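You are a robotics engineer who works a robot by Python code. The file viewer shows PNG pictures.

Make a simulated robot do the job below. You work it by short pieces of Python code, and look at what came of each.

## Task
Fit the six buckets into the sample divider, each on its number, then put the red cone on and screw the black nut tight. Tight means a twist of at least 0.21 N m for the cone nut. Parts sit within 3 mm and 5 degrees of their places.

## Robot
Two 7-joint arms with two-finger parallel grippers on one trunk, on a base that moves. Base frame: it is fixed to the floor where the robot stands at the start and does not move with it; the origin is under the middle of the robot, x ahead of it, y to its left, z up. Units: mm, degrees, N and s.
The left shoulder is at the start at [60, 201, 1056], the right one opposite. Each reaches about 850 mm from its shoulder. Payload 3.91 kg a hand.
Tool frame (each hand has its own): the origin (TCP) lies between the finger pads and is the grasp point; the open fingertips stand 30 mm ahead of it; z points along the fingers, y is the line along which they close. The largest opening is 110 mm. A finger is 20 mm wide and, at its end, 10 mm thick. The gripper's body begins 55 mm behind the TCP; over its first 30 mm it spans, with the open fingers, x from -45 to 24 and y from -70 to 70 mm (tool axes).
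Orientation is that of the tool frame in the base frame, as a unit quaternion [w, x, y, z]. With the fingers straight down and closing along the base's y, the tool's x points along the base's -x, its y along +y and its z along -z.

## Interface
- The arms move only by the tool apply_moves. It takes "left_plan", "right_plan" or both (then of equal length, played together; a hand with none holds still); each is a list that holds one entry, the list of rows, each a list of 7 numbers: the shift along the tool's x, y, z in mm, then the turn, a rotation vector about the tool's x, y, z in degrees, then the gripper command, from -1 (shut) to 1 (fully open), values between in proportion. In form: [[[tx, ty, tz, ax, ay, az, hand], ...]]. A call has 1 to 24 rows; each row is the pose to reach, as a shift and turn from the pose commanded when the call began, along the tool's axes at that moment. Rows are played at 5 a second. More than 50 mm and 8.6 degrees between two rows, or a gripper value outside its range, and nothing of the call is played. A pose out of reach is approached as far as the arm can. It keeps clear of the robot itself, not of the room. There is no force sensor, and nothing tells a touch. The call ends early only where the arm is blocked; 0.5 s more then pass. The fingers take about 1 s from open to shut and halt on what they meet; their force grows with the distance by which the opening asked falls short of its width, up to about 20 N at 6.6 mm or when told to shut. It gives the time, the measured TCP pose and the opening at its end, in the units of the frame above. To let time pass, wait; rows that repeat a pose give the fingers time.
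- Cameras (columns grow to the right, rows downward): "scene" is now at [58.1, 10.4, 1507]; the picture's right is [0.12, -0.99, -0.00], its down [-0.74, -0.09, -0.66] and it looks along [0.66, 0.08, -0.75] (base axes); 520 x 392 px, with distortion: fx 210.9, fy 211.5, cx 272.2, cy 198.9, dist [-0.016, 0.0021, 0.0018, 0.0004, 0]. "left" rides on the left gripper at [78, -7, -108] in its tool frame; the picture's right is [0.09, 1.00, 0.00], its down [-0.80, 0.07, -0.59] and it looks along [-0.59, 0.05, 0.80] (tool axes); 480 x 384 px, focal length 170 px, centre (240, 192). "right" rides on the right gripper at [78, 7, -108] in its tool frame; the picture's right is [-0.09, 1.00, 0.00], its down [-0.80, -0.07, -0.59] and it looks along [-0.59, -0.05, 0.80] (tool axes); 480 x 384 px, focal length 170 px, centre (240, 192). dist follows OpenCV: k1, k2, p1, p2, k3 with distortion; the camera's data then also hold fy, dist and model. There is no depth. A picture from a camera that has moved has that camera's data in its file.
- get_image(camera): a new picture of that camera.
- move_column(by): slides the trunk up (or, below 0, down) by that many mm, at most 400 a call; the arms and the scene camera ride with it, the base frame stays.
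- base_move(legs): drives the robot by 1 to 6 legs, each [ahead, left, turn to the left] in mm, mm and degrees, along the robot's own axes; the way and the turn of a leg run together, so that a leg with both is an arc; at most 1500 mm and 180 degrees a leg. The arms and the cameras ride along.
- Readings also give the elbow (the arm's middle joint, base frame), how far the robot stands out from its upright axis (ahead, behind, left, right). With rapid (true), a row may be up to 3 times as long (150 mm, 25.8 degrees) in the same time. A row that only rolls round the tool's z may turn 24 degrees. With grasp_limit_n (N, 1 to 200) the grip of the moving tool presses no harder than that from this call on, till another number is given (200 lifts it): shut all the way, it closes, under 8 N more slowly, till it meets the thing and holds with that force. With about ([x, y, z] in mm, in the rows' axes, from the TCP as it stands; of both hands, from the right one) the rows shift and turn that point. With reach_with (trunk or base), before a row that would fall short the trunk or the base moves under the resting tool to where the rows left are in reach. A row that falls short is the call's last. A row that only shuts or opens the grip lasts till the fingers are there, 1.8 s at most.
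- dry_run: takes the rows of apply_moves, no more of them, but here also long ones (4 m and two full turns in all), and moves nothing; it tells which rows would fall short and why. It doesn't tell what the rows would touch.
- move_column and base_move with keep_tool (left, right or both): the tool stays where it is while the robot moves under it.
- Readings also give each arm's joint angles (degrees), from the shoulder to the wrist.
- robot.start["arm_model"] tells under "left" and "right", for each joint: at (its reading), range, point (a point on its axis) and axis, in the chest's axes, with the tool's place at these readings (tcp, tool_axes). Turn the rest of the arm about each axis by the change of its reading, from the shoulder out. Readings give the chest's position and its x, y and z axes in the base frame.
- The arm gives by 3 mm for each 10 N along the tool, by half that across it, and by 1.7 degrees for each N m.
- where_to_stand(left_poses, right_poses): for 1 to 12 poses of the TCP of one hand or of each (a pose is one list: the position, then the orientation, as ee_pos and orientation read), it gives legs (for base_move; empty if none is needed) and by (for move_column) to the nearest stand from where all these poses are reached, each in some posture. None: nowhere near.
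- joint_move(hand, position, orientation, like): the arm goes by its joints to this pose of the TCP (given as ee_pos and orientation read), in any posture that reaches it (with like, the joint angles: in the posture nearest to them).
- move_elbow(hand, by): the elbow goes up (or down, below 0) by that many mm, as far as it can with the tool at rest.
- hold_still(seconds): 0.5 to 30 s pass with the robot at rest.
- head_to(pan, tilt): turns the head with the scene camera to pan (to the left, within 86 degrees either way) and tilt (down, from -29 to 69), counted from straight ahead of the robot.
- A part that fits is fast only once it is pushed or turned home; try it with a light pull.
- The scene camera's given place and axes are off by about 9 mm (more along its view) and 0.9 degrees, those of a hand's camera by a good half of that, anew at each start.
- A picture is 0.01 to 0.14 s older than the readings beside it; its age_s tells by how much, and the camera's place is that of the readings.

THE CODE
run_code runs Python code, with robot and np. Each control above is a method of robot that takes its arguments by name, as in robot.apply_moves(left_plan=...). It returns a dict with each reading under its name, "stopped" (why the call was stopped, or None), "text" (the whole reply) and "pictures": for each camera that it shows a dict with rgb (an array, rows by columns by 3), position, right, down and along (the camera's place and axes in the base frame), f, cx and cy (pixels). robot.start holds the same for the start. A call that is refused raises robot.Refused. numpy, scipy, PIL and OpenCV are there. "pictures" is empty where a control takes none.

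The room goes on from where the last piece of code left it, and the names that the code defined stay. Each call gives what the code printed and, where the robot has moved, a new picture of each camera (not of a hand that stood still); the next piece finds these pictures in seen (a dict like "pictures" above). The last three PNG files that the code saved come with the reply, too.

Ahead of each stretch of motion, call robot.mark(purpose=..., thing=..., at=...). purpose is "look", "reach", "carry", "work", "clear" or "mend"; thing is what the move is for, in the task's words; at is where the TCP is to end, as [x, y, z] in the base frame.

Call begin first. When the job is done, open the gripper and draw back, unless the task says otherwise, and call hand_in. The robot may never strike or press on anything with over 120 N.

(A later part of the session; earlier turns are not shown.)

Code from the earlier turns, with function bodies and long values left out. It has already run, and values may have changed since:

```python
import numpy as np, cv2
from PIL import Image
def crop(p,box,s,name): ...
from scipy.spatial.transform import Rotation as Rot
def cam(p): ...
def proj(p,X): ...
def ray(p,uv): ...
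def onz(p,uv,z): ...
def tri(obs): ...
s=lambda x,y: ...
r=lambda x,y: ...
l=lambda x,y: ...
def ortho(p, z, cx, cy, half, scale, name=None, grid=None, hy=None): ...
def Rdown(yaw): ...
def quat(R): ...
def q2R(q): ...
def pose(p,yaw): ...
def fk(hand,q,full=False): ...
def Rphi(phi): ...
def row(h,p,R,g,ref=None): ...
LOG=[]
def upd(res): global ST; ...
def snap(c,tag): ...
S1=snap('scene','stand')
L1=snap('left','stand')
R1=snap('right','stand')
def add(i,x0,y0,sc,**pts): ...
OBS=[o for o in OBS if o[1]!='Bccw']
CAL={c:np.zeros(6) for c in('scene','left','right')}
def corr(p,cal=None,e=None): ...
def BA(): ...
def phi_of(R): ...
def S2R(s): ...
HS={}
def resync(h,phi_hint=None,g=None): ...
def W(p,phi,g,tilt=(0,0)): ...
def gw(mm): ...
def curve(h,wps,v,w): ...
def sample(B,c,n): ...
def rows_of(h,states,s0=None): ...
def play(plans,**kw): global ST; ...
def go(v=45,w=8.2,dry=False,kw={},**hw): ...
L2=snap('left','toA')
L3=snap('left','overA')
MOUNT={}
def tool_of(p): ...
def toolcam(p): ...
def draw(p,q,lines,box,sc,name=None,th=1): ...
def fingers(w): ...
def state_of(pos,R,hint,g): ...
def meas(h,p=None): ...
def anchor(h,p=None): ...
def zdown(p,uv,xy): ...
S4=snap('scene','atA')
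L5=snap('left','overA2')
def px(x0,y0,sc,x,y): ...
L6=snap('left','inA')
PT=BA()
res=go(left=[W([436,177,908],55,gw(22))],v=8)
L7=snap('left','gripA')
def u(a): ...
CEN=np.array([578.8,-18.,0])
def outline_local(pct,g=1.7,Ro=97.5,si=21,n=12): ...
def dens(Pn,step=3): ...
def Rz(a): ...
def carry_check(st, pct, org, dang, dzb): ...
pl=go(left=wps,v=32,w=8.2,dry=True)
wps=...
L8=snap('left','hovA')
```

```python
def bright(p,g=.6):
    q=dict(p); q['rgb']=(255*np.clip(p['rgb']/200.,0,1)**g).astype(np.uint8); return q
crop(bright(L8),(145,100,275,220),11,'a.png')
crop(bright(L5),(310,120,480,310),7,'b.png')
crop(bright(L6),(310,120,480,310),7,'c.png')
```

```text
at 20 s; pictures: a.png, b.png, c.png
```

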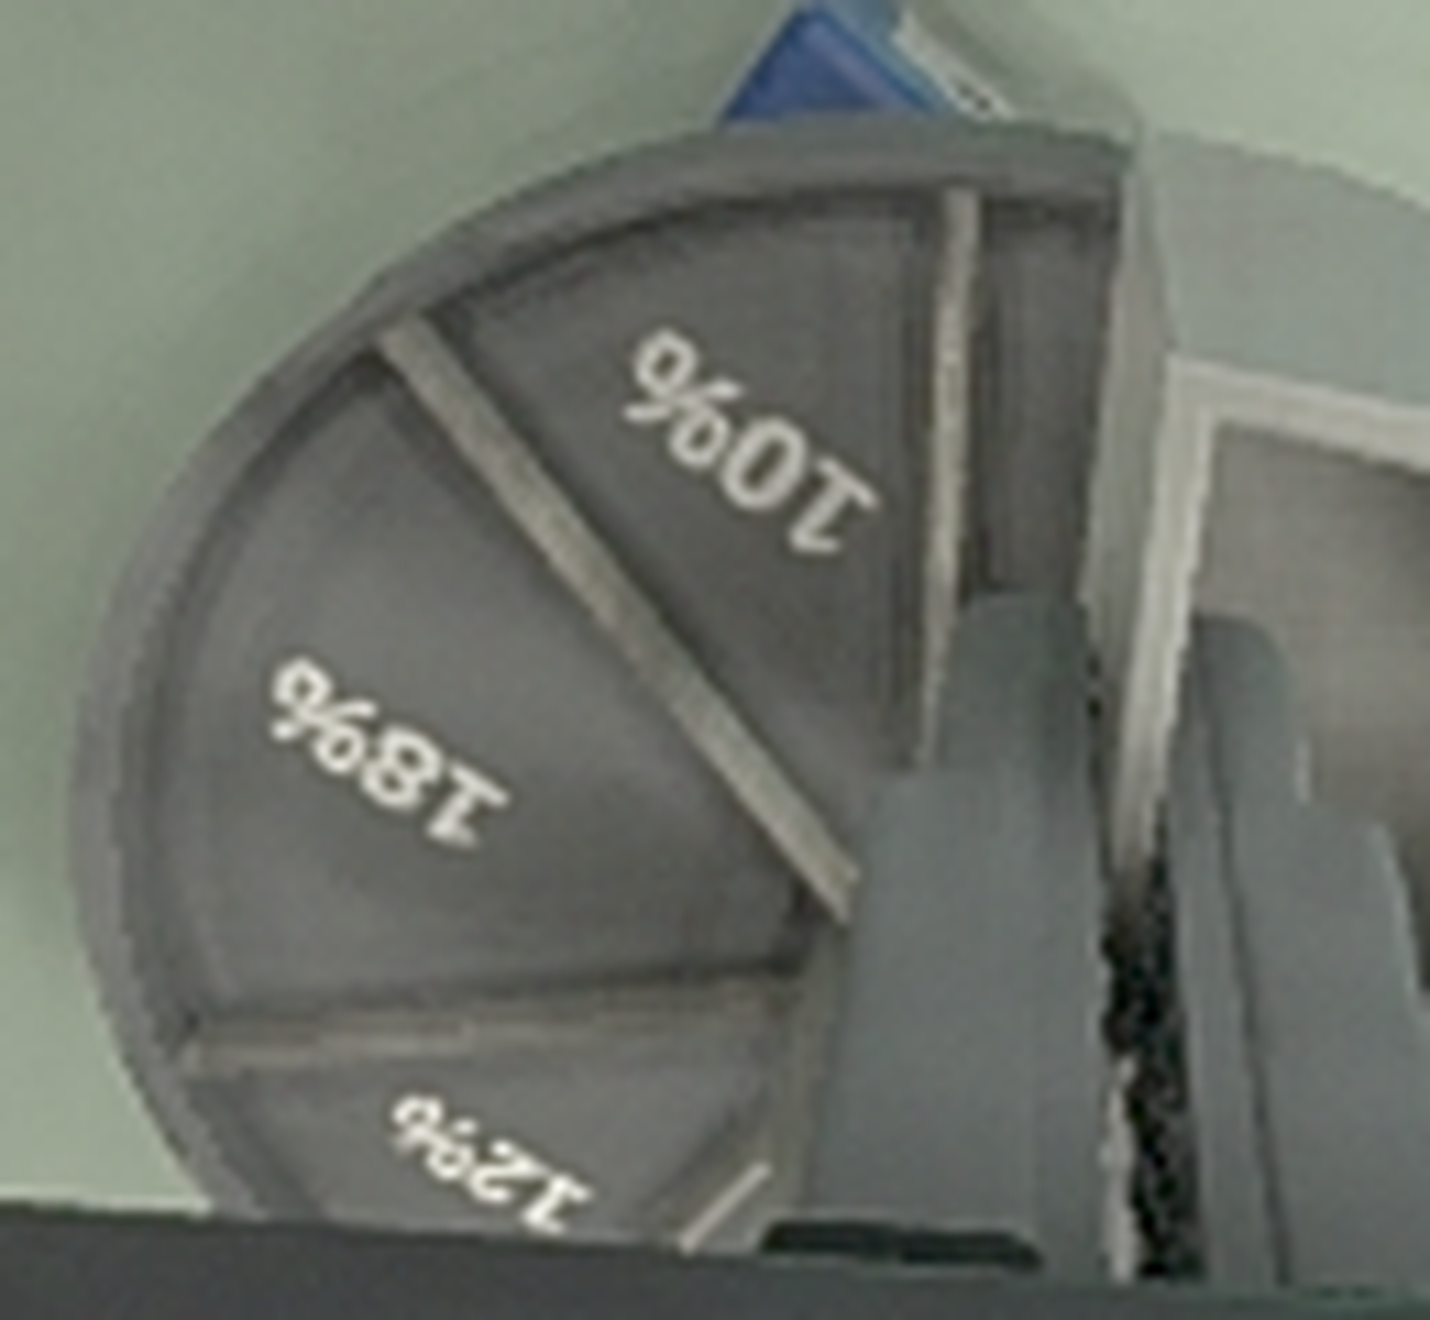

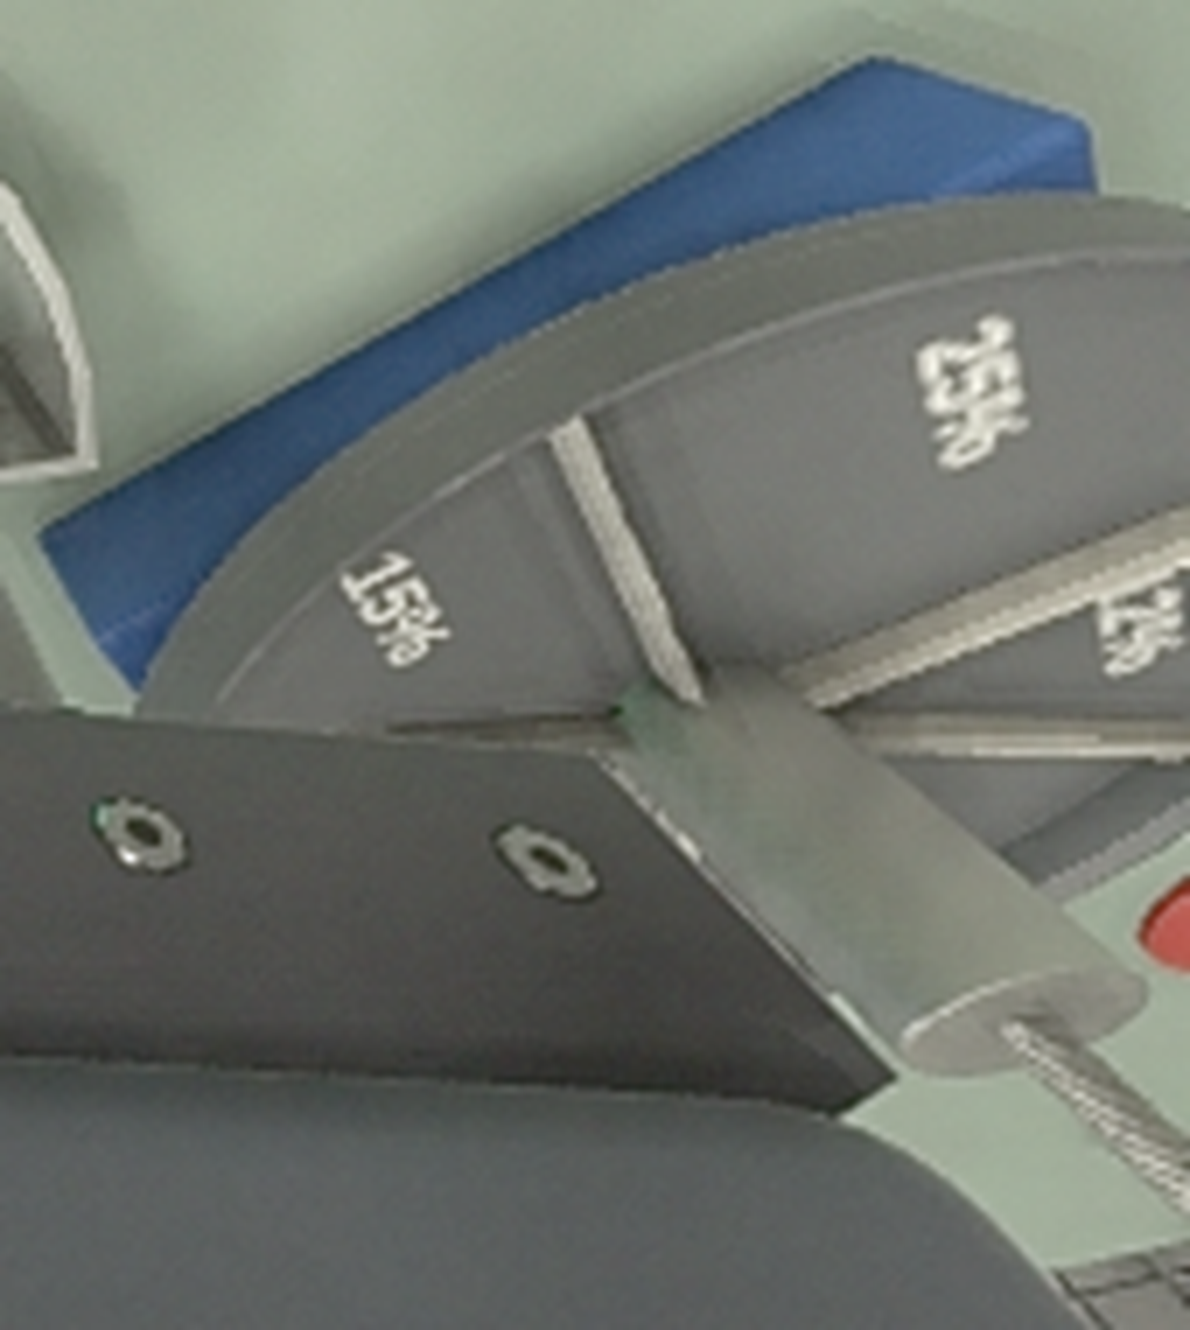

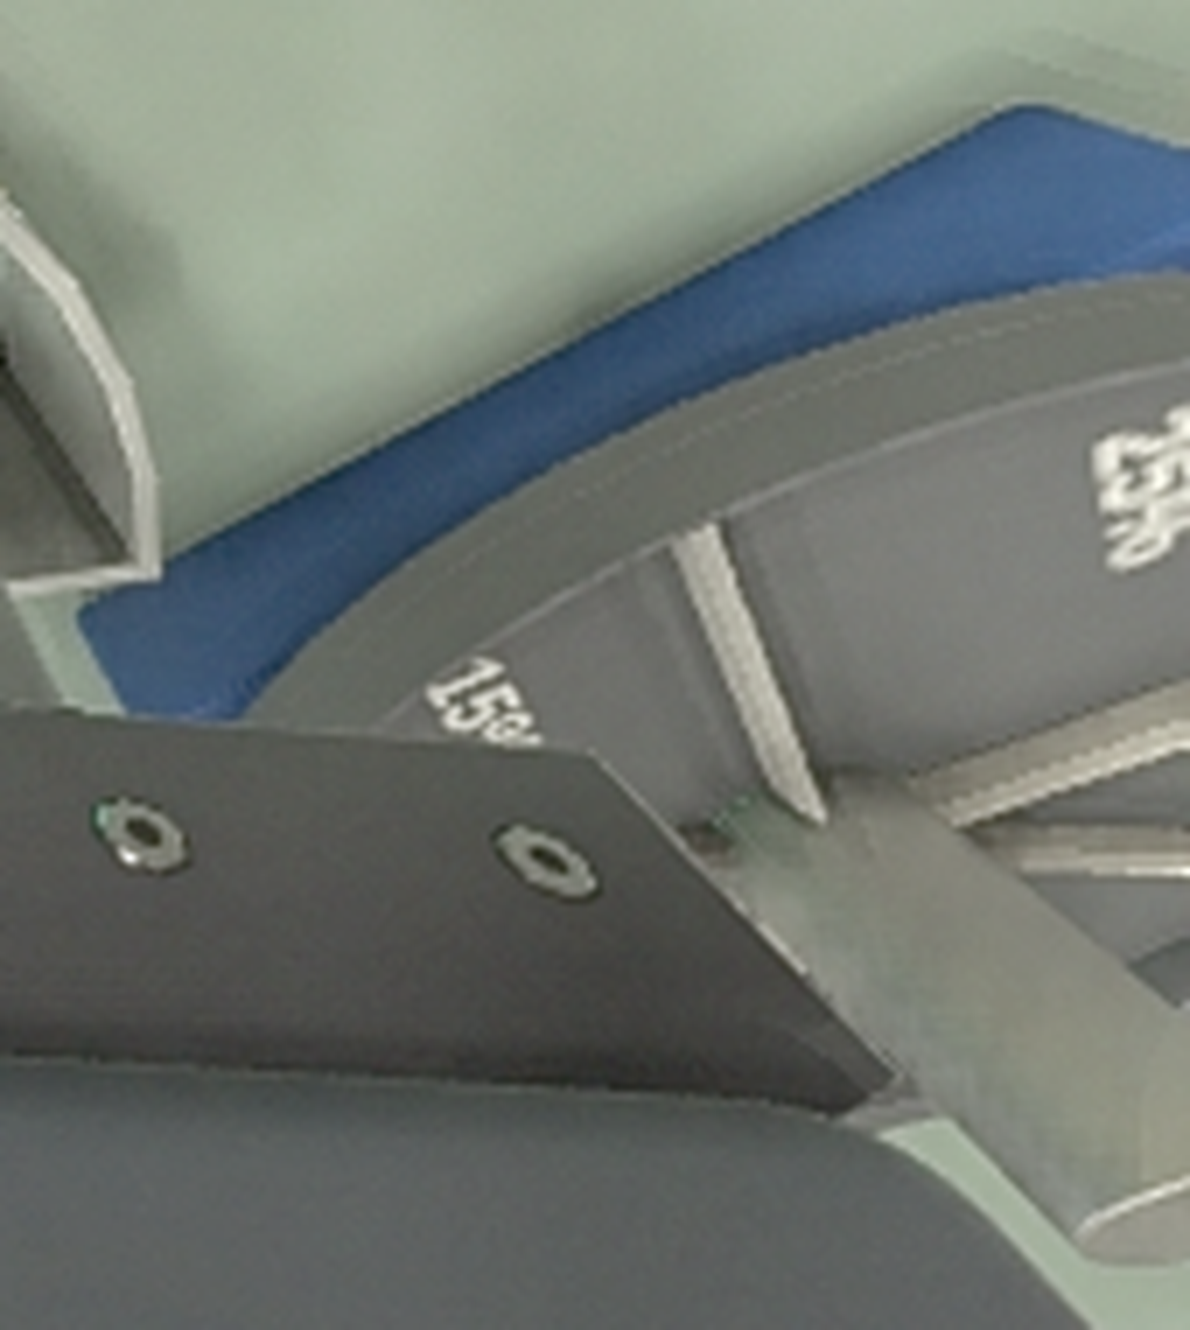

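```python
from scipy.ndimage import map_coordinates, gaussian_filter1d
for i,p in enumerate(LOG): p['i']=i
RIBS=np.array([0,90,144,216,252,316.8])   # from the 12|25 rib, counterclockwise
SEC={25:45.,15:117.,20:180.,10:234.,18:284.4,12:338.4}
V=dict(cx=578.8,cy=-18.,a0=12.5,zf=903.,hr=7.,wr=1.1,Ri=99.,Rp=103.,zt=913.,zb=895.,rh=16.,zh=969.,zs=1006.,
       g=1.9,t=3.,Ro=97.5,ci=17.,H=60.,ztab=853.)
SIG={k:8. for k in V}; SIG.update(t=.15,a0=3,wr=.5)
def setv(k,v,sig=30.): V[k]=float(v); SIG[k]=sig; V0[k]=float(v)
V0=dict(V)
def U(a): a=np.radians(np.atleast_1d(a)); return np.c_[np.cos(a),np.sin(a),0*a]
EZ=np.array([0,0,1.])
def bpoly(v,pct,off):
    # outline (local, z=0) at 'off' mm inside the outer face: returns ccw side, arc, cw side, chord
    a=pct*1.8; g=v['g']+off; Ro=v['Ro']-off; ci=v['ci']+off
    si=(ci-g*np.sin(np.radians(a)))/np.cos(np.radians(a)); da=np.degrees(np.arcsin(g/Ro))
    pi_=si*u(a)+g*u(a-90); po=Ro*u(a-da); M=np.array([1,-1,1.])
    return pi_,po,pi_*M,po*M,a-da,Ro
def bedge(v,pct,part,off,tt):
    pi_,po,qi,qo,aa,Ro=bpoly(v,pct,off); a=pct*1.8; tt=np.asarray(tt)
    if part=='ccw': return pi_+np.outer(tt,po-pi_),np.tile(u(a+90),(len(tt),1))
    if part=='cw': return qi+np.outer(tt,qo-qi),np.tile(u(-a-90),(len(tt),1))
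    if part=='in': return pi_+np.outer(tt,qi-pi_),np.tile(u(180),(len(tt),1))
    n=U(aa-2*aa*tt); return Ro*n,n
INST={}  # name -> dict(pct, kind, lips)
def bpose(v,name,toolpose=None):
    I=INST[name]
    if I['kind']=='table': return np.array([v[name+'x'],v[name+'y'],v['ztab']]),Rz(v[name+'a'])
    R=Rot.from_rotvec(np.radians([v[name+'rx'],v[name+'ry'],0])).as_matrix()@Rz(v[name+'a']); o=np.array([v[name+'x'],v[name+'y'],v[name+'z']])
    if I['kind']=='free': return o,R
    t,Rt=toolpose; Rl=Rt@np.diag([1,-1,-1.]); return t+Rl@o,Rl@R     # level hand frame
def model_pts(v,key,tt,toolpose=None):
    # returns points and a 3D direction pointing to the 'outside' of the edge
    if key[0]=='P':
        C=np.array([v['cx'],v['cy'],0])
        if key[1]=='rib':
            a=v['a0']+RIBS[key[2]]; sd=key[3]; z=v['zf']+v['hr']*key[4]
            return C+np.outer(tt,u(a))+sd*v['wr']*u(a+90)+z*EZ,np.tile(u(a),(len(tt),1))
        rr,z={'outT':('Rp','zt'),'outB':('Rp','zb'),'inT':('Ri','zt'),'inB':('Ri','zf'),'hubT':('rh','zh')}[key[1]]
        return C+v[rr]*U(tt)+v[z]*EZ,U(np.asarray(tt)+90)
    name,part,lev=key; o,R=bpose(v,name,toolpose)
    X,n=bedge(v,INST[name]['pct'],part,{'Ti':v['t'],'To':0,'Bo':0,'Tc':v['t']/2}[lev],tt)
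    X=X+(0 if lev=='Bo' else v['H'])*EZ
    return X@R.T+o,np.cross(EZ,n)@R.T
def quads(A,B): # strips between two polylines
    return np.concatenate([np.stack([A[:-1],A[1:],B[1:]],1),np.stack([A[:-1],B[1:],B[:-1]],1)])
def boxtri(lo,hi):
    x0,y0,z0=lo;x1,y1,z1=hi; A=np.array([[x0,y0,z0],[x1,y0,z0],[x1,y1,z0],[x0,y1,z0],[x0,y0,z0]],float);B=A.copy();B[:,2]=z1
    return np.concatenate([quads(A,B),quads(A[[0,1]],A[[3,2]]),quads(B[[0,1]],B[[3,2]])])
def bloop(v,pct,off):
    tt=np.linspace(0,1,9); pi_,po,qi,qo,aa,Ro=bpoly(v,pct,off)
    return np.vstack([pi_,bedge(v,pct,'arc',off,tt)[0],qi,pi_])
def occluders(v,names,toolpose,wd):
    C=np.array([v['cx'],v['cy'],0]); T=[]; c=U(np.linspace(0,360,49))
    T+=[quads(C+(v['Rp']-.5)*c+(v['zb']+.5)*EZ,C+(v['Rp']-.5)*c+(v['zt']-.3)*EZ),quads(C+(v['Ri']+.5)*c+(v['zt']-.3)*EZ,C+(v['Rp']-.5)*c+(v['zt']-.3)*EZ),quads(C+0*c+(v['zf']-.5)*EZ,C+(v['Rp']-.5)*c+(v['zf']-.5)*EZ)]
    c=U(np.linspace(0,360,17)); T+=[quads(C+(v['rh']-.5)*c+v['zf']*EZ,C+(v['rh']-.5)*c+(v['zh']-.5)*EZ),quads(C+4*c+v['zf']*EZ,C+4*c+v['zs']*EZ)]
    for n in names:
        o,R=bpose(v,n,toolpose); pct=INST[n]['pct']; A=bloop(v,pct,.6);B=bloop(v,pct,v['t']-.6); Hh=(v['H']-.6)*EZ
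        Q=[quads(A+.6*EZ,A+Hh),quads(B+.6*EZ,B+Hh),quads(A+Hh,B+Hh),quads(A+1.5*EZ,0*A+[50,0,1.5])]
        for sd in INST[n]['lips']:
            Q.append(boxtri([28,min(sd*-7,sd*10),v['H']-2],[100,max(sd*-7,sd*10),v['H']+5])@Rz(sd*pct*1.8).T)
        T.append(np.concatenate(Q)@R.T+o)
    if toolpose is not None:
        t,Rt=toolpose; Q=[boxtri([-50,-75,-90],[27,75,-53])]
        for sg in(-1,1):
            Q+=[boxtri([-12,min(sg*(wd/2-1),sg*(wd/2+13)),-60],[12,max(sg*(wd/2-1),sg*(wd/2+13)),32]),boxtri([-12,min(sg*(wd/2),sg*(wd/2+21)),-60],[12,max(sg*(wd/2),sg*(wd/2+21)),8])]
        T.append(np.concatenate(Q)@Rt.T+t)
    return np.concatenate(T)
def visible(c,X,T):
    D=X-c; e1=T[:,1]-T[:,0]; e2=T[:,2]-T[:,0]; s_=c-T[:,0]; qv=np.cross(s_,e1); n_=np.cross(e2,e1); m=np.cross(e2,s_)
    det=D@n_.T; det[abs(det)<1e-9]=1e-9
    uu=(D@m.T)/det; vv=(D@qv.T)/det; tt=(e2*qv).sum(1)[None]/det
    return ~((uu>=0)&(vv>=0)&(uu+vv<=1)&(tt>0)&(tt<1-.3/np.linalg.norm(D,axis=1)[:,None])).any(1)
for c_ in('scene','left','right'):
    for j in range(6):
        setv(f'{c_}{j}',CAL[c_][j],([6,6,9,.55,.55,.55] if c_=='scene' else [3.5,3.5,6,.35,.35,.35])[j]); V0[f'{c_}{j}']=0
def use(p):
    for j in range(6):
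        if f"e{p['i']}_{j}" not in V: setv(f"e{p['i']}_{j}",0,.7 if j<3 else .11)
    if 'cam0' not in p: p['cam0']=cam(p)
def view(v,p):
    R,c,K,d=p['cam0']; e=np.array([v[f"e{p['i']}_{j}"] for j in range(6)]); cl=np.array([v[f"{p['cam']}{j}"] for j in range(6)]); tp=None
    if p['cam']=='scene': c=c+e[:3]; R=R@Rot.from_rotvec(np.radians(e[3:])).as_matrix().T
    else:
        t,Rm=MOUNT[p['cam']]; Rt=R.T@Rm; tt=c-Rt@t+e[:3]; Rt=Rot.from_rotvec(np.radians(e[3:])).as_matrix()@Rt; tp=(tt,Rt); c=tt+Rt@t; R=Rm@Rt.T
    c=c+R.T@cl[:3]; R=Rot.from_rotvec(np.radians(cl[3:])).as_matrix().T@R
    return (R,c,K,d),tp
def pj(cm,X):
    R,c,K,d=cm; Q=(np.atleast_2d(X)-c)@R.T; z=np.maximum(Q[:,2],1e-3); a=Q[:,0]/z;b=Q[:,1]/z
    if d.any():
        r2=a*a+b*b;k=1+d[0]*r2+d[1]*r2**2; a,b=a*k+2*d[2]*a*b+d[3]*(r2+2*a*a),b*k+d[2]*(r2+2*b*b)+2*d[3]*a*b
    return np.c_[K[0,0]*a+K[0,2],K[1,1]*b+K[1,2]]
def asdict(p,v=None):
    cm,tp=view(v or V,p); q=dict(p); q['right'],q['down'],q['along']=cm[0]; q['position']=cm[1]; return q
def newb(name,pct,kind,lips,x,y,a,z=None):
    INST[name]=dict(pct=pct,kind=kind,lips=lips); setv(name+'x',x);setv(name+'y',y);setv(name+'a',a)
    if kind!='table': setv(name+'z',z);setv(name+'rx',0,1.);setv(name+'ry',0,1.)
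def from_wall(name,pct,lips,ccw_corner,wall_dir):
    a=wall_dir-pct*1.8; o=np.r_[ccw_corner[:2],0]-Rz(a)@bpoly(V,pct,1.5)[1]; newb(name,pct,'table',lips,o[0],o[1],a)
from_wall('A',20,[],PT['Accw'],61.3); from_wall('A2',20,[],PT['A2ccw'],55.)
newb('Ah',20,'hand',[],-59.5,3.4,-36,-54)
SCN={}  # picture -> (names of buckets, fit the plate?)
def scene(p,names,plate): use(p); SCN[p['i']]=(names,plate)
def cands(v,p,names,plate):
    cm,tp=view(v,p); c=cm[1]; out=[]
    if plate:
        C=np.array([v['cx'],v['cy'],0])
        for k in range(6):
            lat=(c-C)@u(v['a0']+RIBS[k]+90); sd=1 if lat>0 else -1; tt=np.arange(24,94,4.)
            out+=[(('P','rib',k,-sd,1),tt,('P','rib',k,sd,1)),(('P','rib',k,sd,0 if abs(lat)>v['wr'] else 1),tt,('P','rib',k,-sd,1))]
        tt=np.arange(0,360,3.); fac=((c-C-v['Rp']*U(tt))*U(tt)).sum(1)
        out+=[(('P','outT'),tt[fac<0],'sil'),(('P','outB'),tt[fac>0],'sil'),(('P','hubT'),np.arange(0,360,12.),None),(('P','inT'),tt,None)]
    for n in names:
        pct=INST[n]['pct']; o,R=bpose(v,n,tp)
        for part,k in(('ccw',16),('cw',16),('arc',int(pct*1.2)),('in',max(2,pct//5))):
            tt=(np.arange(k)+.5)/k*.9+.05 if part!='in' else np.linspace(.25,.75,k)
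            X,nn=bedge(v,pct,part,0,tt); fac=((c-(X@R.T+o))*(nn@R.T)).sum(1)
            out+=[((n,part,'Ti'),tt,(n,part,'To')),((n,part,'To'),tt[fac<0],(n,part,'Ti')),((n,part,'Bo'),tt[fac>0],None),((n,part,'To'),tt[fac>0],'weak')]
    return [o for o in out if len(o[1])]
def show(p,box,sc,name=None,names=None,plate=True,g=.7,v=None,marks=True):
    v=v or V; use(p); cm,tp=view(v,p); names=SCN.get(p['i'],([],0))[0] if names is None else names
    T=occluders(v,names,tp,p['st'].get(p['cam']+'_width',0))
    im=np.array(Image.fromarray(bright(p,g)['rgb']).crop(box).resize(((box[2]-box[0])*sc,(box[3]-box[1])*sc),Image.BICUBIC))
    for key,tt,_ in cands(v,p,names,plate):
        X,_=model_pts(v,key,tt,tp); ok=visible(cm[1],X,T); uv=(pj(cm,X)+.5-box[:2])*sc-.5
        for w_ in uv[ok]:
            if abs(w_).max()<5000: cv2.circle(im,tuple(np.round(w_*16).astype(int).tolist()),24,(255,0,0) if key[0]=='P' else (0,90,255),-1,cv2.LINE_AA,4)
    if name: Image.fromarray(im).save(name)
    return im
scene(L1,['A'],1);scene(R1,['A'],1);scene(S1,['A'],1);scene(L2,['A'],1);scene(L3,['A'],1);scene(L5,['A2'],1);scene(L6,['A2'],1);scene(L7,['Ah'],1);scene(L8,['Ah'],1)
show(L8,(140,90,360,230),6,'a.png');show(L5,(220,90,480,300),5,'b.png');show(L1,(125,45,305,150),8,'c.png');
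```

```text
at 20 s; pictures: a.png, b.png, c.png
```

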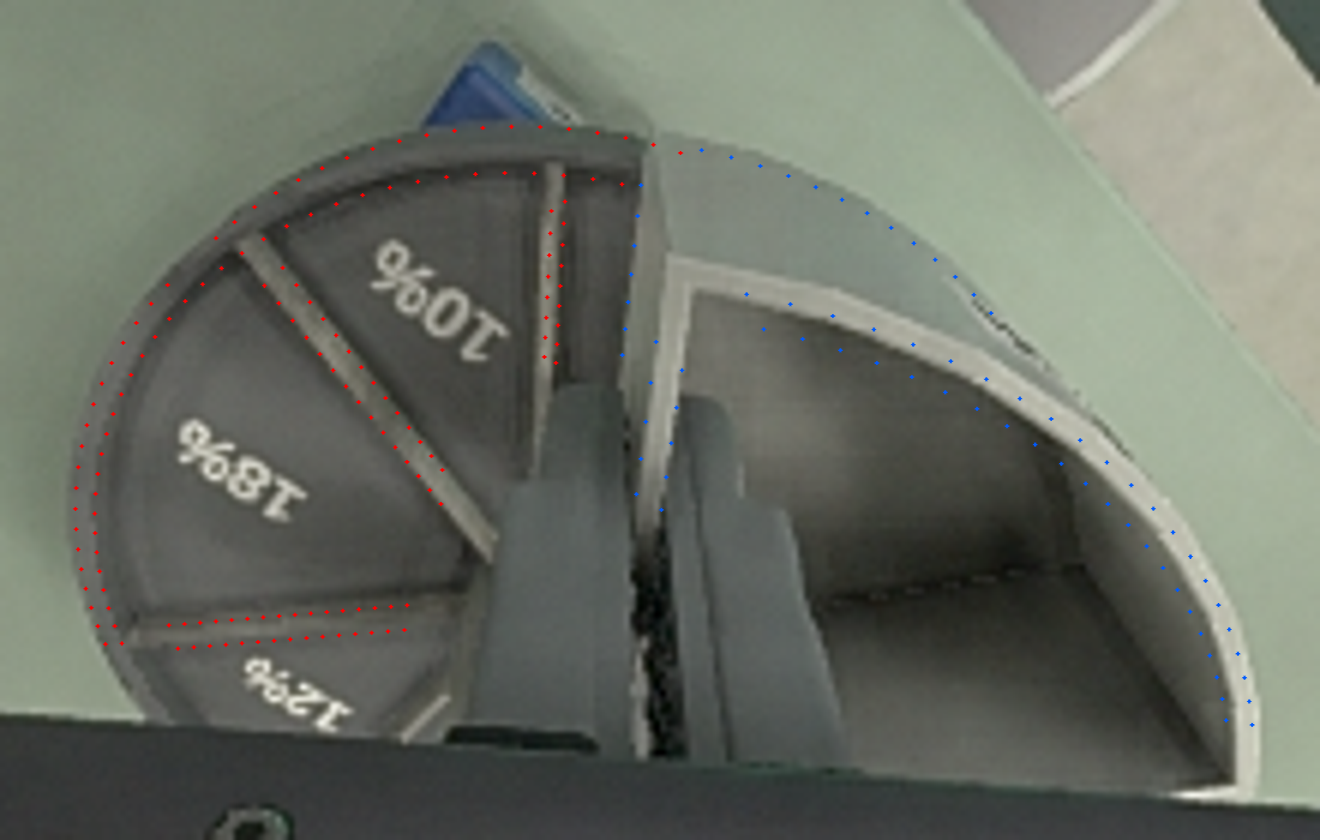

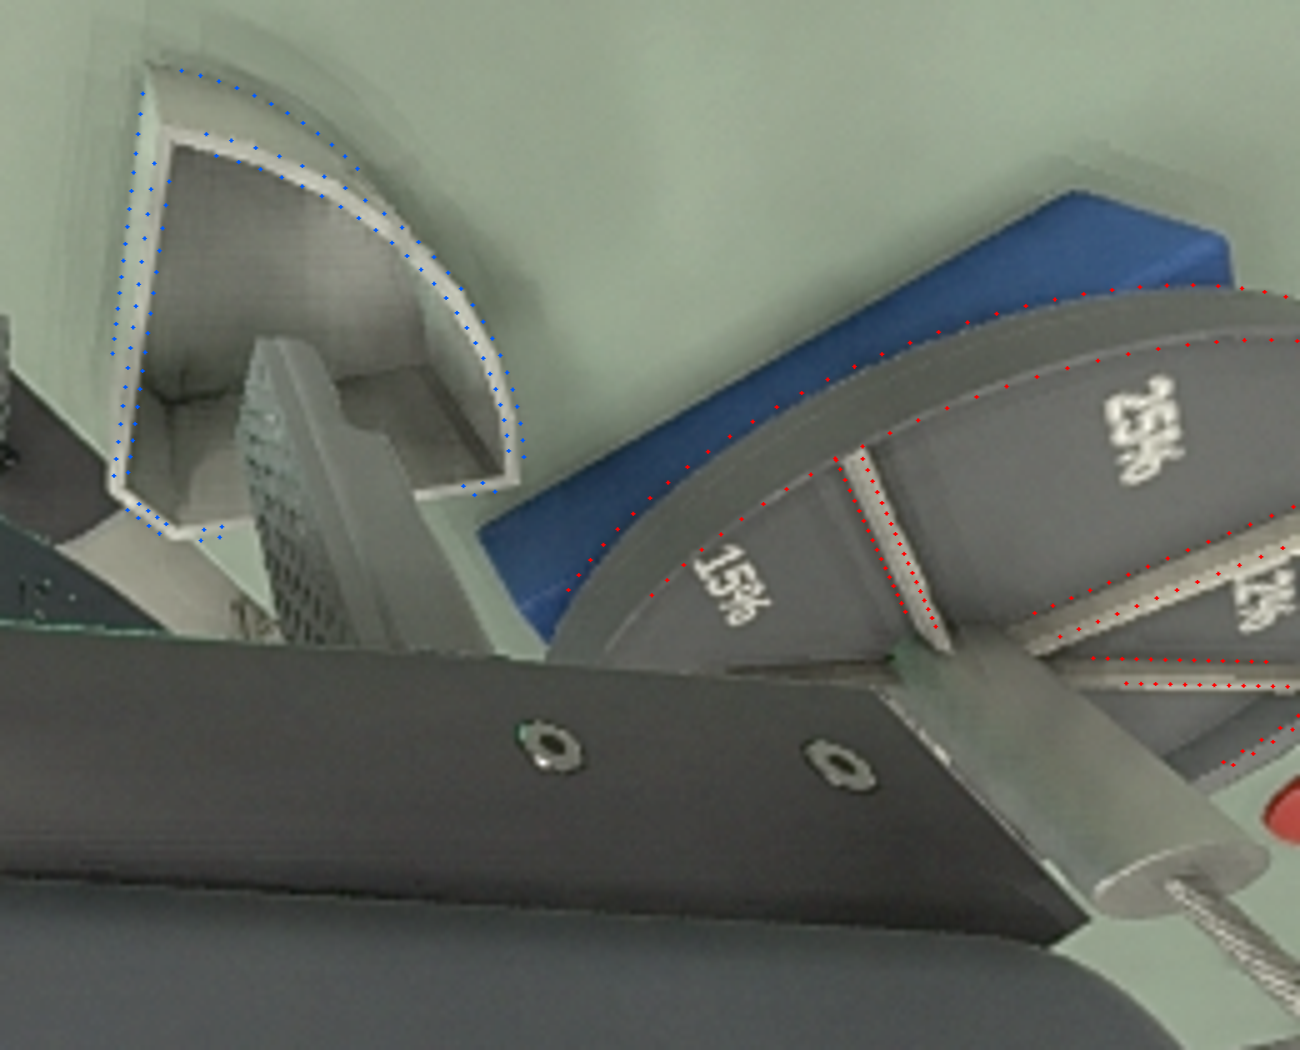

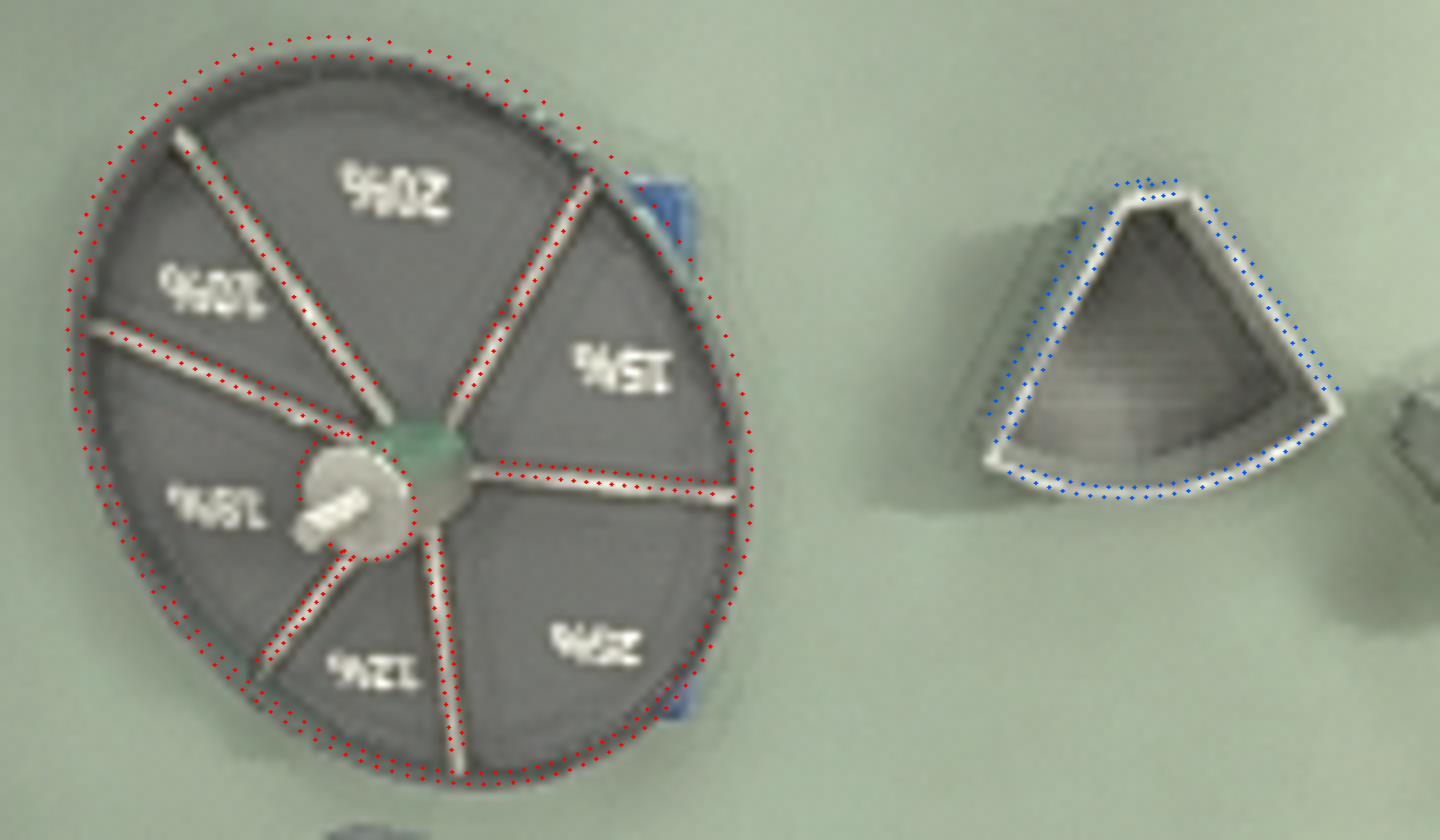

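```python
def prof(p,uv,n,rad):
    if 'f32' not in p: p['f32']=p['rgb'].astype(np.float32)**.8
    ss=np.arange(-rad-1.5,rad+1.51,.25); tn=n[:,::-1]*[1,-1]; acc=0
    for k in(-1,0,1):
        Q=uv[:,None]+ss[None,:,None]*n[:,None]+k*tn[:,None]
        acc=acc+cv2.remap(p['f32'],Q[...,0].astype('f4'),Q[...,1].astype('f4'),cv2.INTER_CUBIC)
    return ss,acc/3
def peak(ss,G,rad,thr):
    w_=np.exp(-.5*(ss/(rad*.9))**2)*(abs(ss)<=rad); loc=np.zeros_like(G,bool); loc[:,1:-1]=(G[:,1:-1]>=G[:,:-2])&(G[:,1:-1]>=G[:,2:])
    j=np.clip((G*w_*loc).argmax(1),1,len(ss)-2); i=np.arange(len(G)); a,b,c=G[i,j-1],G[i,j],G[i,j+1]
    den=a-2*b+c; den[abs(den)<1e-6]=-1e-6
    return ss[j]+.25*np.clip(.5*(a-c)/den,-1,1),(b>thr)&loc[i,j]&(abs(ss[j])<=rad),b
MASKS={}
def assoc(v,p,rad,only=None):
    names,plate=SCN[p['i']]; cm,tp=view(v,p); T=occluders(v,names,tp,p['st'].get(p['cam']+'_width',0)); out=[]; Hh,Ww=p['rgb'].shape[:2]
    for key,tt,mate in cands(v,p,names,plate):
        if only and key[0] not in only: continue
        X,Tg=model_pts(v,key,tt,tp); uv=pj(cm,X); tg=pj(cm,X+Tg*.5)-uv; ln=np.linalg.norm(tg,axis=1); n=(tg/np.maximum(ln,1e-9)[:,None])[:,::-1]*[1,-1]
        ok=visible(cm[1],X,T)&(uv[:,0]>5)&(uv[:,0]<Ww-6)&(uv[:,1]>5)&(uv[:,1]<Hh-6)&(((X-cm[1])@cm[0][2])>20)
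        for (x0,y0,x1,y1) in MASKS.get(p['i'],[]): ok&=~((uv[:,0]>x0)&(uv[:,0]<x1)&(uv[:,1]>y0)&(uv[:,1]<y1))
        if not ok.any(): continue
        tt,uv,n=tt[ok],uv[ok],n[ok]; sig=np.full(len(tt),.35)
        if isinstance(mate,tuple):
            uv2=pj(cm,model_pts(v,mate,tt,tp)[0]); wd=((uv2-uv)*n).sum(1)
            if mate[1]=='rib' and key[4]==1:
                uv3=pj(cm,model_pts(v,mate[:4]+(0,),tt,tp)[0]); wd3=((uv3-uv)*n).sum(1); big=np.mean(abs(wd3))>np.mean(abs(wd))
                if big: wd=wd3; mate=mate[:4]+(0,)
            n=n*np.sign(wd+1e-9)[:,None]; wd=abs(wd); thin=wd<2.2
            ss,Pf=prof(p,uv,n,rad); G=gaussian_filter1d(Pf.mean(2),1.6,axis=1,order=1)*4
            d,good,st_=peak(ss,G,rad,1.5); good&=~thin
            if key[1]=='rib' and key[4]==0: sig=sig*2
            if good.any(): out.append((p['i'],key,None,tt[good],(uv+d[:,None]*n)[good],n[good],sig[good]))
            if thin.any() and (key[-1]=='Ti' or (key[1]=='rib' and key[4]==1 and (mate[4]==0 or key[3]>0))):
                mid=uv+n*wd[:,None]/2; ss,Pf=prof(p,mid,n,rad); G=-gaussian_filter1d(Pf.mean(2),2.6,axis=1,order=2)*16
                d,good,st_=peak(ss,G,rad,2.); good&=thin
                if good.any(): out.append((p['i'],key,mate,tt[good],(mid+d[:,None]*n)[good],n[good],sig[good]*1.4))
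        else:
            mmpx=np.linalg.norm(X[ok]-cm[1],axis=1).mean()/cm[2][0,0]
            if key[1]=='inT' and mmpx>1.6: continue
            if mate=='weak' and mmpx>1.2: continue
            ss,Pf=prof(p,uv,n,rad); G=np.sqrt((gaussian_filter1d(Pf,1.6,axis=1,order=1)**2).mean(2))*4
            d,good,st_=peak(ss,G,rad,1.2)
            if key[1]=='inT' or mate=='weak' or key[-1]=='Bo': sig=sig*2
            if mmpx>2: sig=sig*1.5
            if good.any(): out.append((p['i'],key,None,tt[good],(uv+d[:,None]*n)[good],n[good],sig[good]))
    return out
PO=[]   # clicked points: (picture, function of (v,toolpose), uv, sigma)
def img_res(v,i,EO):
    cm,tp=view(v,LOG[i]); out=[np.zeros(0)]
    for (_,key,mate,tt,uv,n,sig) in EO.get(i,[]):
        w_=pj(cm,model_pts(v,key,tt,tp)[0])
        if mate: w_=(w_+pj(cm,model_pts(v,mate,tt,tp)[0]))/2
        out.append(((w_-uv)*n).sum(1)/sig/1.6)
    for (j,fn,uv,sg) in PO:
        if j==i: out.append((pj(cm,fn(v,tp))[0]-uv)/sg)
    return np.concatenate(out)
class Spy(dict):
    def __getitem__(s_,k): s_.used.add(k); return dict.__getitem__(s_,k)
EXTRA=[]   # extra residuals: functions of v
def solve(ims,free,rads=(3,2,1.5),quiet=False,only=None):
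    global COV
    for rad in rads:
        EO={i:assoc(V,LOG[i],rad,only) for i in ims if i in SCN} if rad else {}
        dep={}
        for i in ims:
            sp=Spy(V); sp.used=set(); img_res(sp,i,EO); dep[i]=sp.used
        keys=[k for k in V if any(k in dep[i] for i in ims) and (free is None or free(k))]
        for it in range(3):
            Hs=np.diag([1/SIG[k]**2 for k in keys]); gr=np.array([(V[k]-V0[k])/SIG[k]**2 for k in keys]); rms={}
            blocks=[(lambda v,i=i:img_res(v,i,EO),dep[i],i) for i in ims]+[(fn,set(keys),None) for fn in EXTRA]
            for fn,dp,i in blocks:
                r0=np.atleast_1d(fn(V))
                if not len(r0): continue
                idx=[j for j,k in enumerate(keys) if k in dp]; J=np.zeros((len(r0),len(idx)))
                for c_,j in enumerate(idx):
                    k=keys[j]; x=V[k]; V[k]=x+1e-3; J[:,c_]=(fn(V)-r0)/1e-3; V[k]=x
                w_=1/(1+(r0/(1.0 if rad else 3))**2) if i is not None else np.ones(len(r0))
                Hs[np.ix_(idx,idx)]+=J.T@(J*w_[:,None]); gr[idx]+=J.T@(w_*r0)
                if i is not None: rms[i]=(len(r0),round(float(np.median(abs(r0))),2))
            dx=-np.linalg.solve(Hs,gr)
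            for k,d in zip(keys,dx): V[k]+=float(d)
    COV=(keys,np.linalg.inv(Hs))
    if not quiet: print(rms)
def pv(*ks):
    keys,Cv=COV; print(' '.join(f"{k}={V[k]:.2f}"+(f"±{np.sqrt(Cv[keys.index(k),keys.index(k)]):.2f}" if k in keys else '') for k in ks))
def pe(p): print(p['i'],p['tag'],[round(V[f"e{p['i']}_{j}"],2) for j in range(6)])
def freept(name,X0):
    for j in range(3): setv(f'p_{name}{j}',X0[j],50)
    return lambda v,tp,name=name:np.array([v[f'p_{name}{j}'] for j in range(3)])
FP={}
for (i,k,uv) in OBS:
    use(LOG[i])
    if k in('nut','cone','Cccw','Dccw','Eccw','Fccw','Fin','Blip1i','Blip2i','Din2'):
        if k not in FP: FP[k]=freept(k,PT[k])
        PO.append((i,FP[k],uv,.6))
f_stud=lambda v,tp:np.array([v['cx'],v['cy'],v['zs']]); f_hub=lambda v,tp:np.array([v['cx'],v['cy'],v['zh']])
for (i,k,uv) in OBS:
    if k=='stud': PO.append((i,f_stud,uv,.7))
    if k=='collar': PO.append((i,f_hub,uv,.7))
def corner(name,which,lev='c'):
    def fn(v,tp):
        o,R=bpose(v,name,tp); X=bpoly(v,INST[name]['pct'],v['t']/2 if lev=='c' else 0)[which]; return R@(X+(v['H'] if lev=='c' else 0)*EZ)+o
    return fn
cmap={'Ain2':('A',0),'Accw':('A',1),'Ain1':('A',2),'Acw':('A',3),'A2in2':('A2',0),'A2ccw':('A2',1),'A2in1':('A2',2),'A2cw':('A2',3)}
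for (i,k,uv) in OBS:
    if k in cmap: PO.append((i,corner(*cmap[k]),uv,.6))
PO+=[(L7['i'],corner('Ah',1),px(130,40,5,617,480),.6),(L7['i'],corner('Ah',3),px(130,40,5,1088,913),.6),(L7['i'],corner('Ah',1,'b'),px(130,40,5,594,358),.6),
     (L8['i'],corner('Ah',1),px(130,20,5,617,578),.6),(L8['i'],corner('Ah',3),px(130,20,5,1088,1010),.6),(L8['i'],corner('Ah',1,'b'),px(130,20,5,594,457),.6),
     (L5['i'],corner('A2',1,'b'),px(130,40,5,598,316),.6),(L6['i'],corner('A2',1,'b'),px(130,40,5,593,335),.6),(L3['i'],corner('A',1,'b'),px(100,0,5,756,513),.6),
     (L8['i'],FP['nut'],px(130,20,5,15,153),.8),(L5['i'],f_hub,px(310,120,7,1025,1023),.8)]
def wall_centred(name):
    # the gripped wall's middle plane passes through the TCP
    def fn(v):
        a=INST[name]['pct']*1.8; o,R=bpose(v,name,(np.zeros(3),np.diag([1,-1,-1.]))); X=R@(58*u(a)+(v['g']+v['t']/2)*u(a-90)+(v['H']-15)*EZ)+o
        return np.array([X[1]/.25,(v[name+'a']+a+90)%180/.4-90/.4])
    return fn
EXTRA.append(wall_centred('Ah'))
def on_table(name,p):
    def fn(v):
        cm,tp=view(v,p); o,R=bpose(v,name,tp); return np.array([((R@(55*u(0))+o)[2]-v['ztab'])/.3])
    return fn
EXTRA.append(on_table('Ah',L7))
ALL=sorted({o[0] for o in PO}|set(SCN))
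import time;t0=time.time()
solve(ALL,None,rads=(0,2.5,2,1.5))
def report():
    pv('cx','cy','a0','zf','hr','wr','Ri','Rp','zt','zb','rh','zh','zs'); pv('g','t','Ro','ci','H','ztab')
    for c_ in('scene','left','right'): pv(*[f'{c_}{j}' for j in range(6)])
report(); pv('Ahx','Ahy','Ahz','Aha','Ahrx','Ahry'); [pe(LOG[i]) for i in ALL]; print(time.time()-t0)
show(L8,(140,90,360,230),6,'a.png');show(L5,(220,90,480,300),5,'b.png');show(L1,(125,45,305,150),8,'c.png');
```

```text
{0: (18, 0.33), 1: (12, 0.49), 2: (12, 0.36), 3: (373, 0.16), 4: (358, 0.15), 5: (361, 0.18), 6: (128, 0.14), 7: (10, 0.15), 9: (156, 0.19), 11: (8, 0.56), 12: (244, 0.25), 13: (176, 0.21), 14: (91, 0.39), 15: (203, 0.27)}
cx=579.44±0.43 cy=-19.10±0.48 a0=12.57±0.14 zf=901.38±2.28 hr=8.47±0.48 wr=0.92±0.15 Ri=98.77±0.29 Rp=102.67±0.21 zt=911.51±2.27 zb=895.02±2.26 rh=14.84±0.23 zh=965.70±2.28 zs=1004.58±2.59
g=2.07±0.43 t=2.81±0.06 Ro=96.72±0.75 ci=17.56±0.74 H=60.34±1.26 ztab=851.55±2.57
scene0=4.48±2.38 scene1=-5.10±2.72 scene2=8.68±2.16 scene3=0.55±0.20 scene4=0.08±0.19 scene5=-0.49±0.16
left0=-3.19±0.36 left1=5.89±1.43 left2=9.34±1.84 left3=0.34±0.11 left4=-0.29±0.09 left5=-0.56±0.11
right0=1.52±1.41 right1=2.66±1.81 right2=3.49±2.09 right3=-0.09±0.17 right4=-0.28±0.15 right5=-0.12±0.13
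Ahx=-58.72±0.80 Ahy=3.39±0.54 Ahz=-54.87±2.56 Aha=-36.00±0.18 Ahrx=0.06±0.22 Ahry=0.02±0.23
0 start [-0.08, -0.14, -0.02, -0.03, 0.01, -0.04]
1 start [0.05, -0.09, -0.15, -0.04, -0.0, -0.02]
2 start [0.4, 0.06, 0.19, 0.01, -0.08, 0.01]
3 stand [0.12, -0.06, -0.06, -0.03, -0.02, 0.05]
4 stand [-0.45, 0.36, -0.35, 0.11, 0.08, 0.02]
5 stand [-0.32, 0.27, 0.24, 0.02, 0.05, 0.03]
6 toA [0.18, -0.29, 0.42, -0.11, -0.01, 0.02]
7 toF [0.07, -0.37, -0.06, -0.04, -0.02, -0.01]
9 overA [-0.31, 0.56, -0.08, 0.08, 0.02, -0.01]
11 atA [0.03, 0.18, 0.08, 0.06, -0.01, 0.01]
12 overA2 [0.63, -0.04, 0.27, 0.09, -0.0, -0.04]
13 inA [0.02, -1.22, 0.73, 0.01, 0.01, -0.04]
14 gripA [-0.22, 0.68, -1.22, 0.05, 0.05, 0.02]
15 hovA [-0.13, 0.12, 0.08, 0.01, 0.04, 0.05]
24.63383913040161
at 20 s; pictures: a.png, b.png, c.png
```

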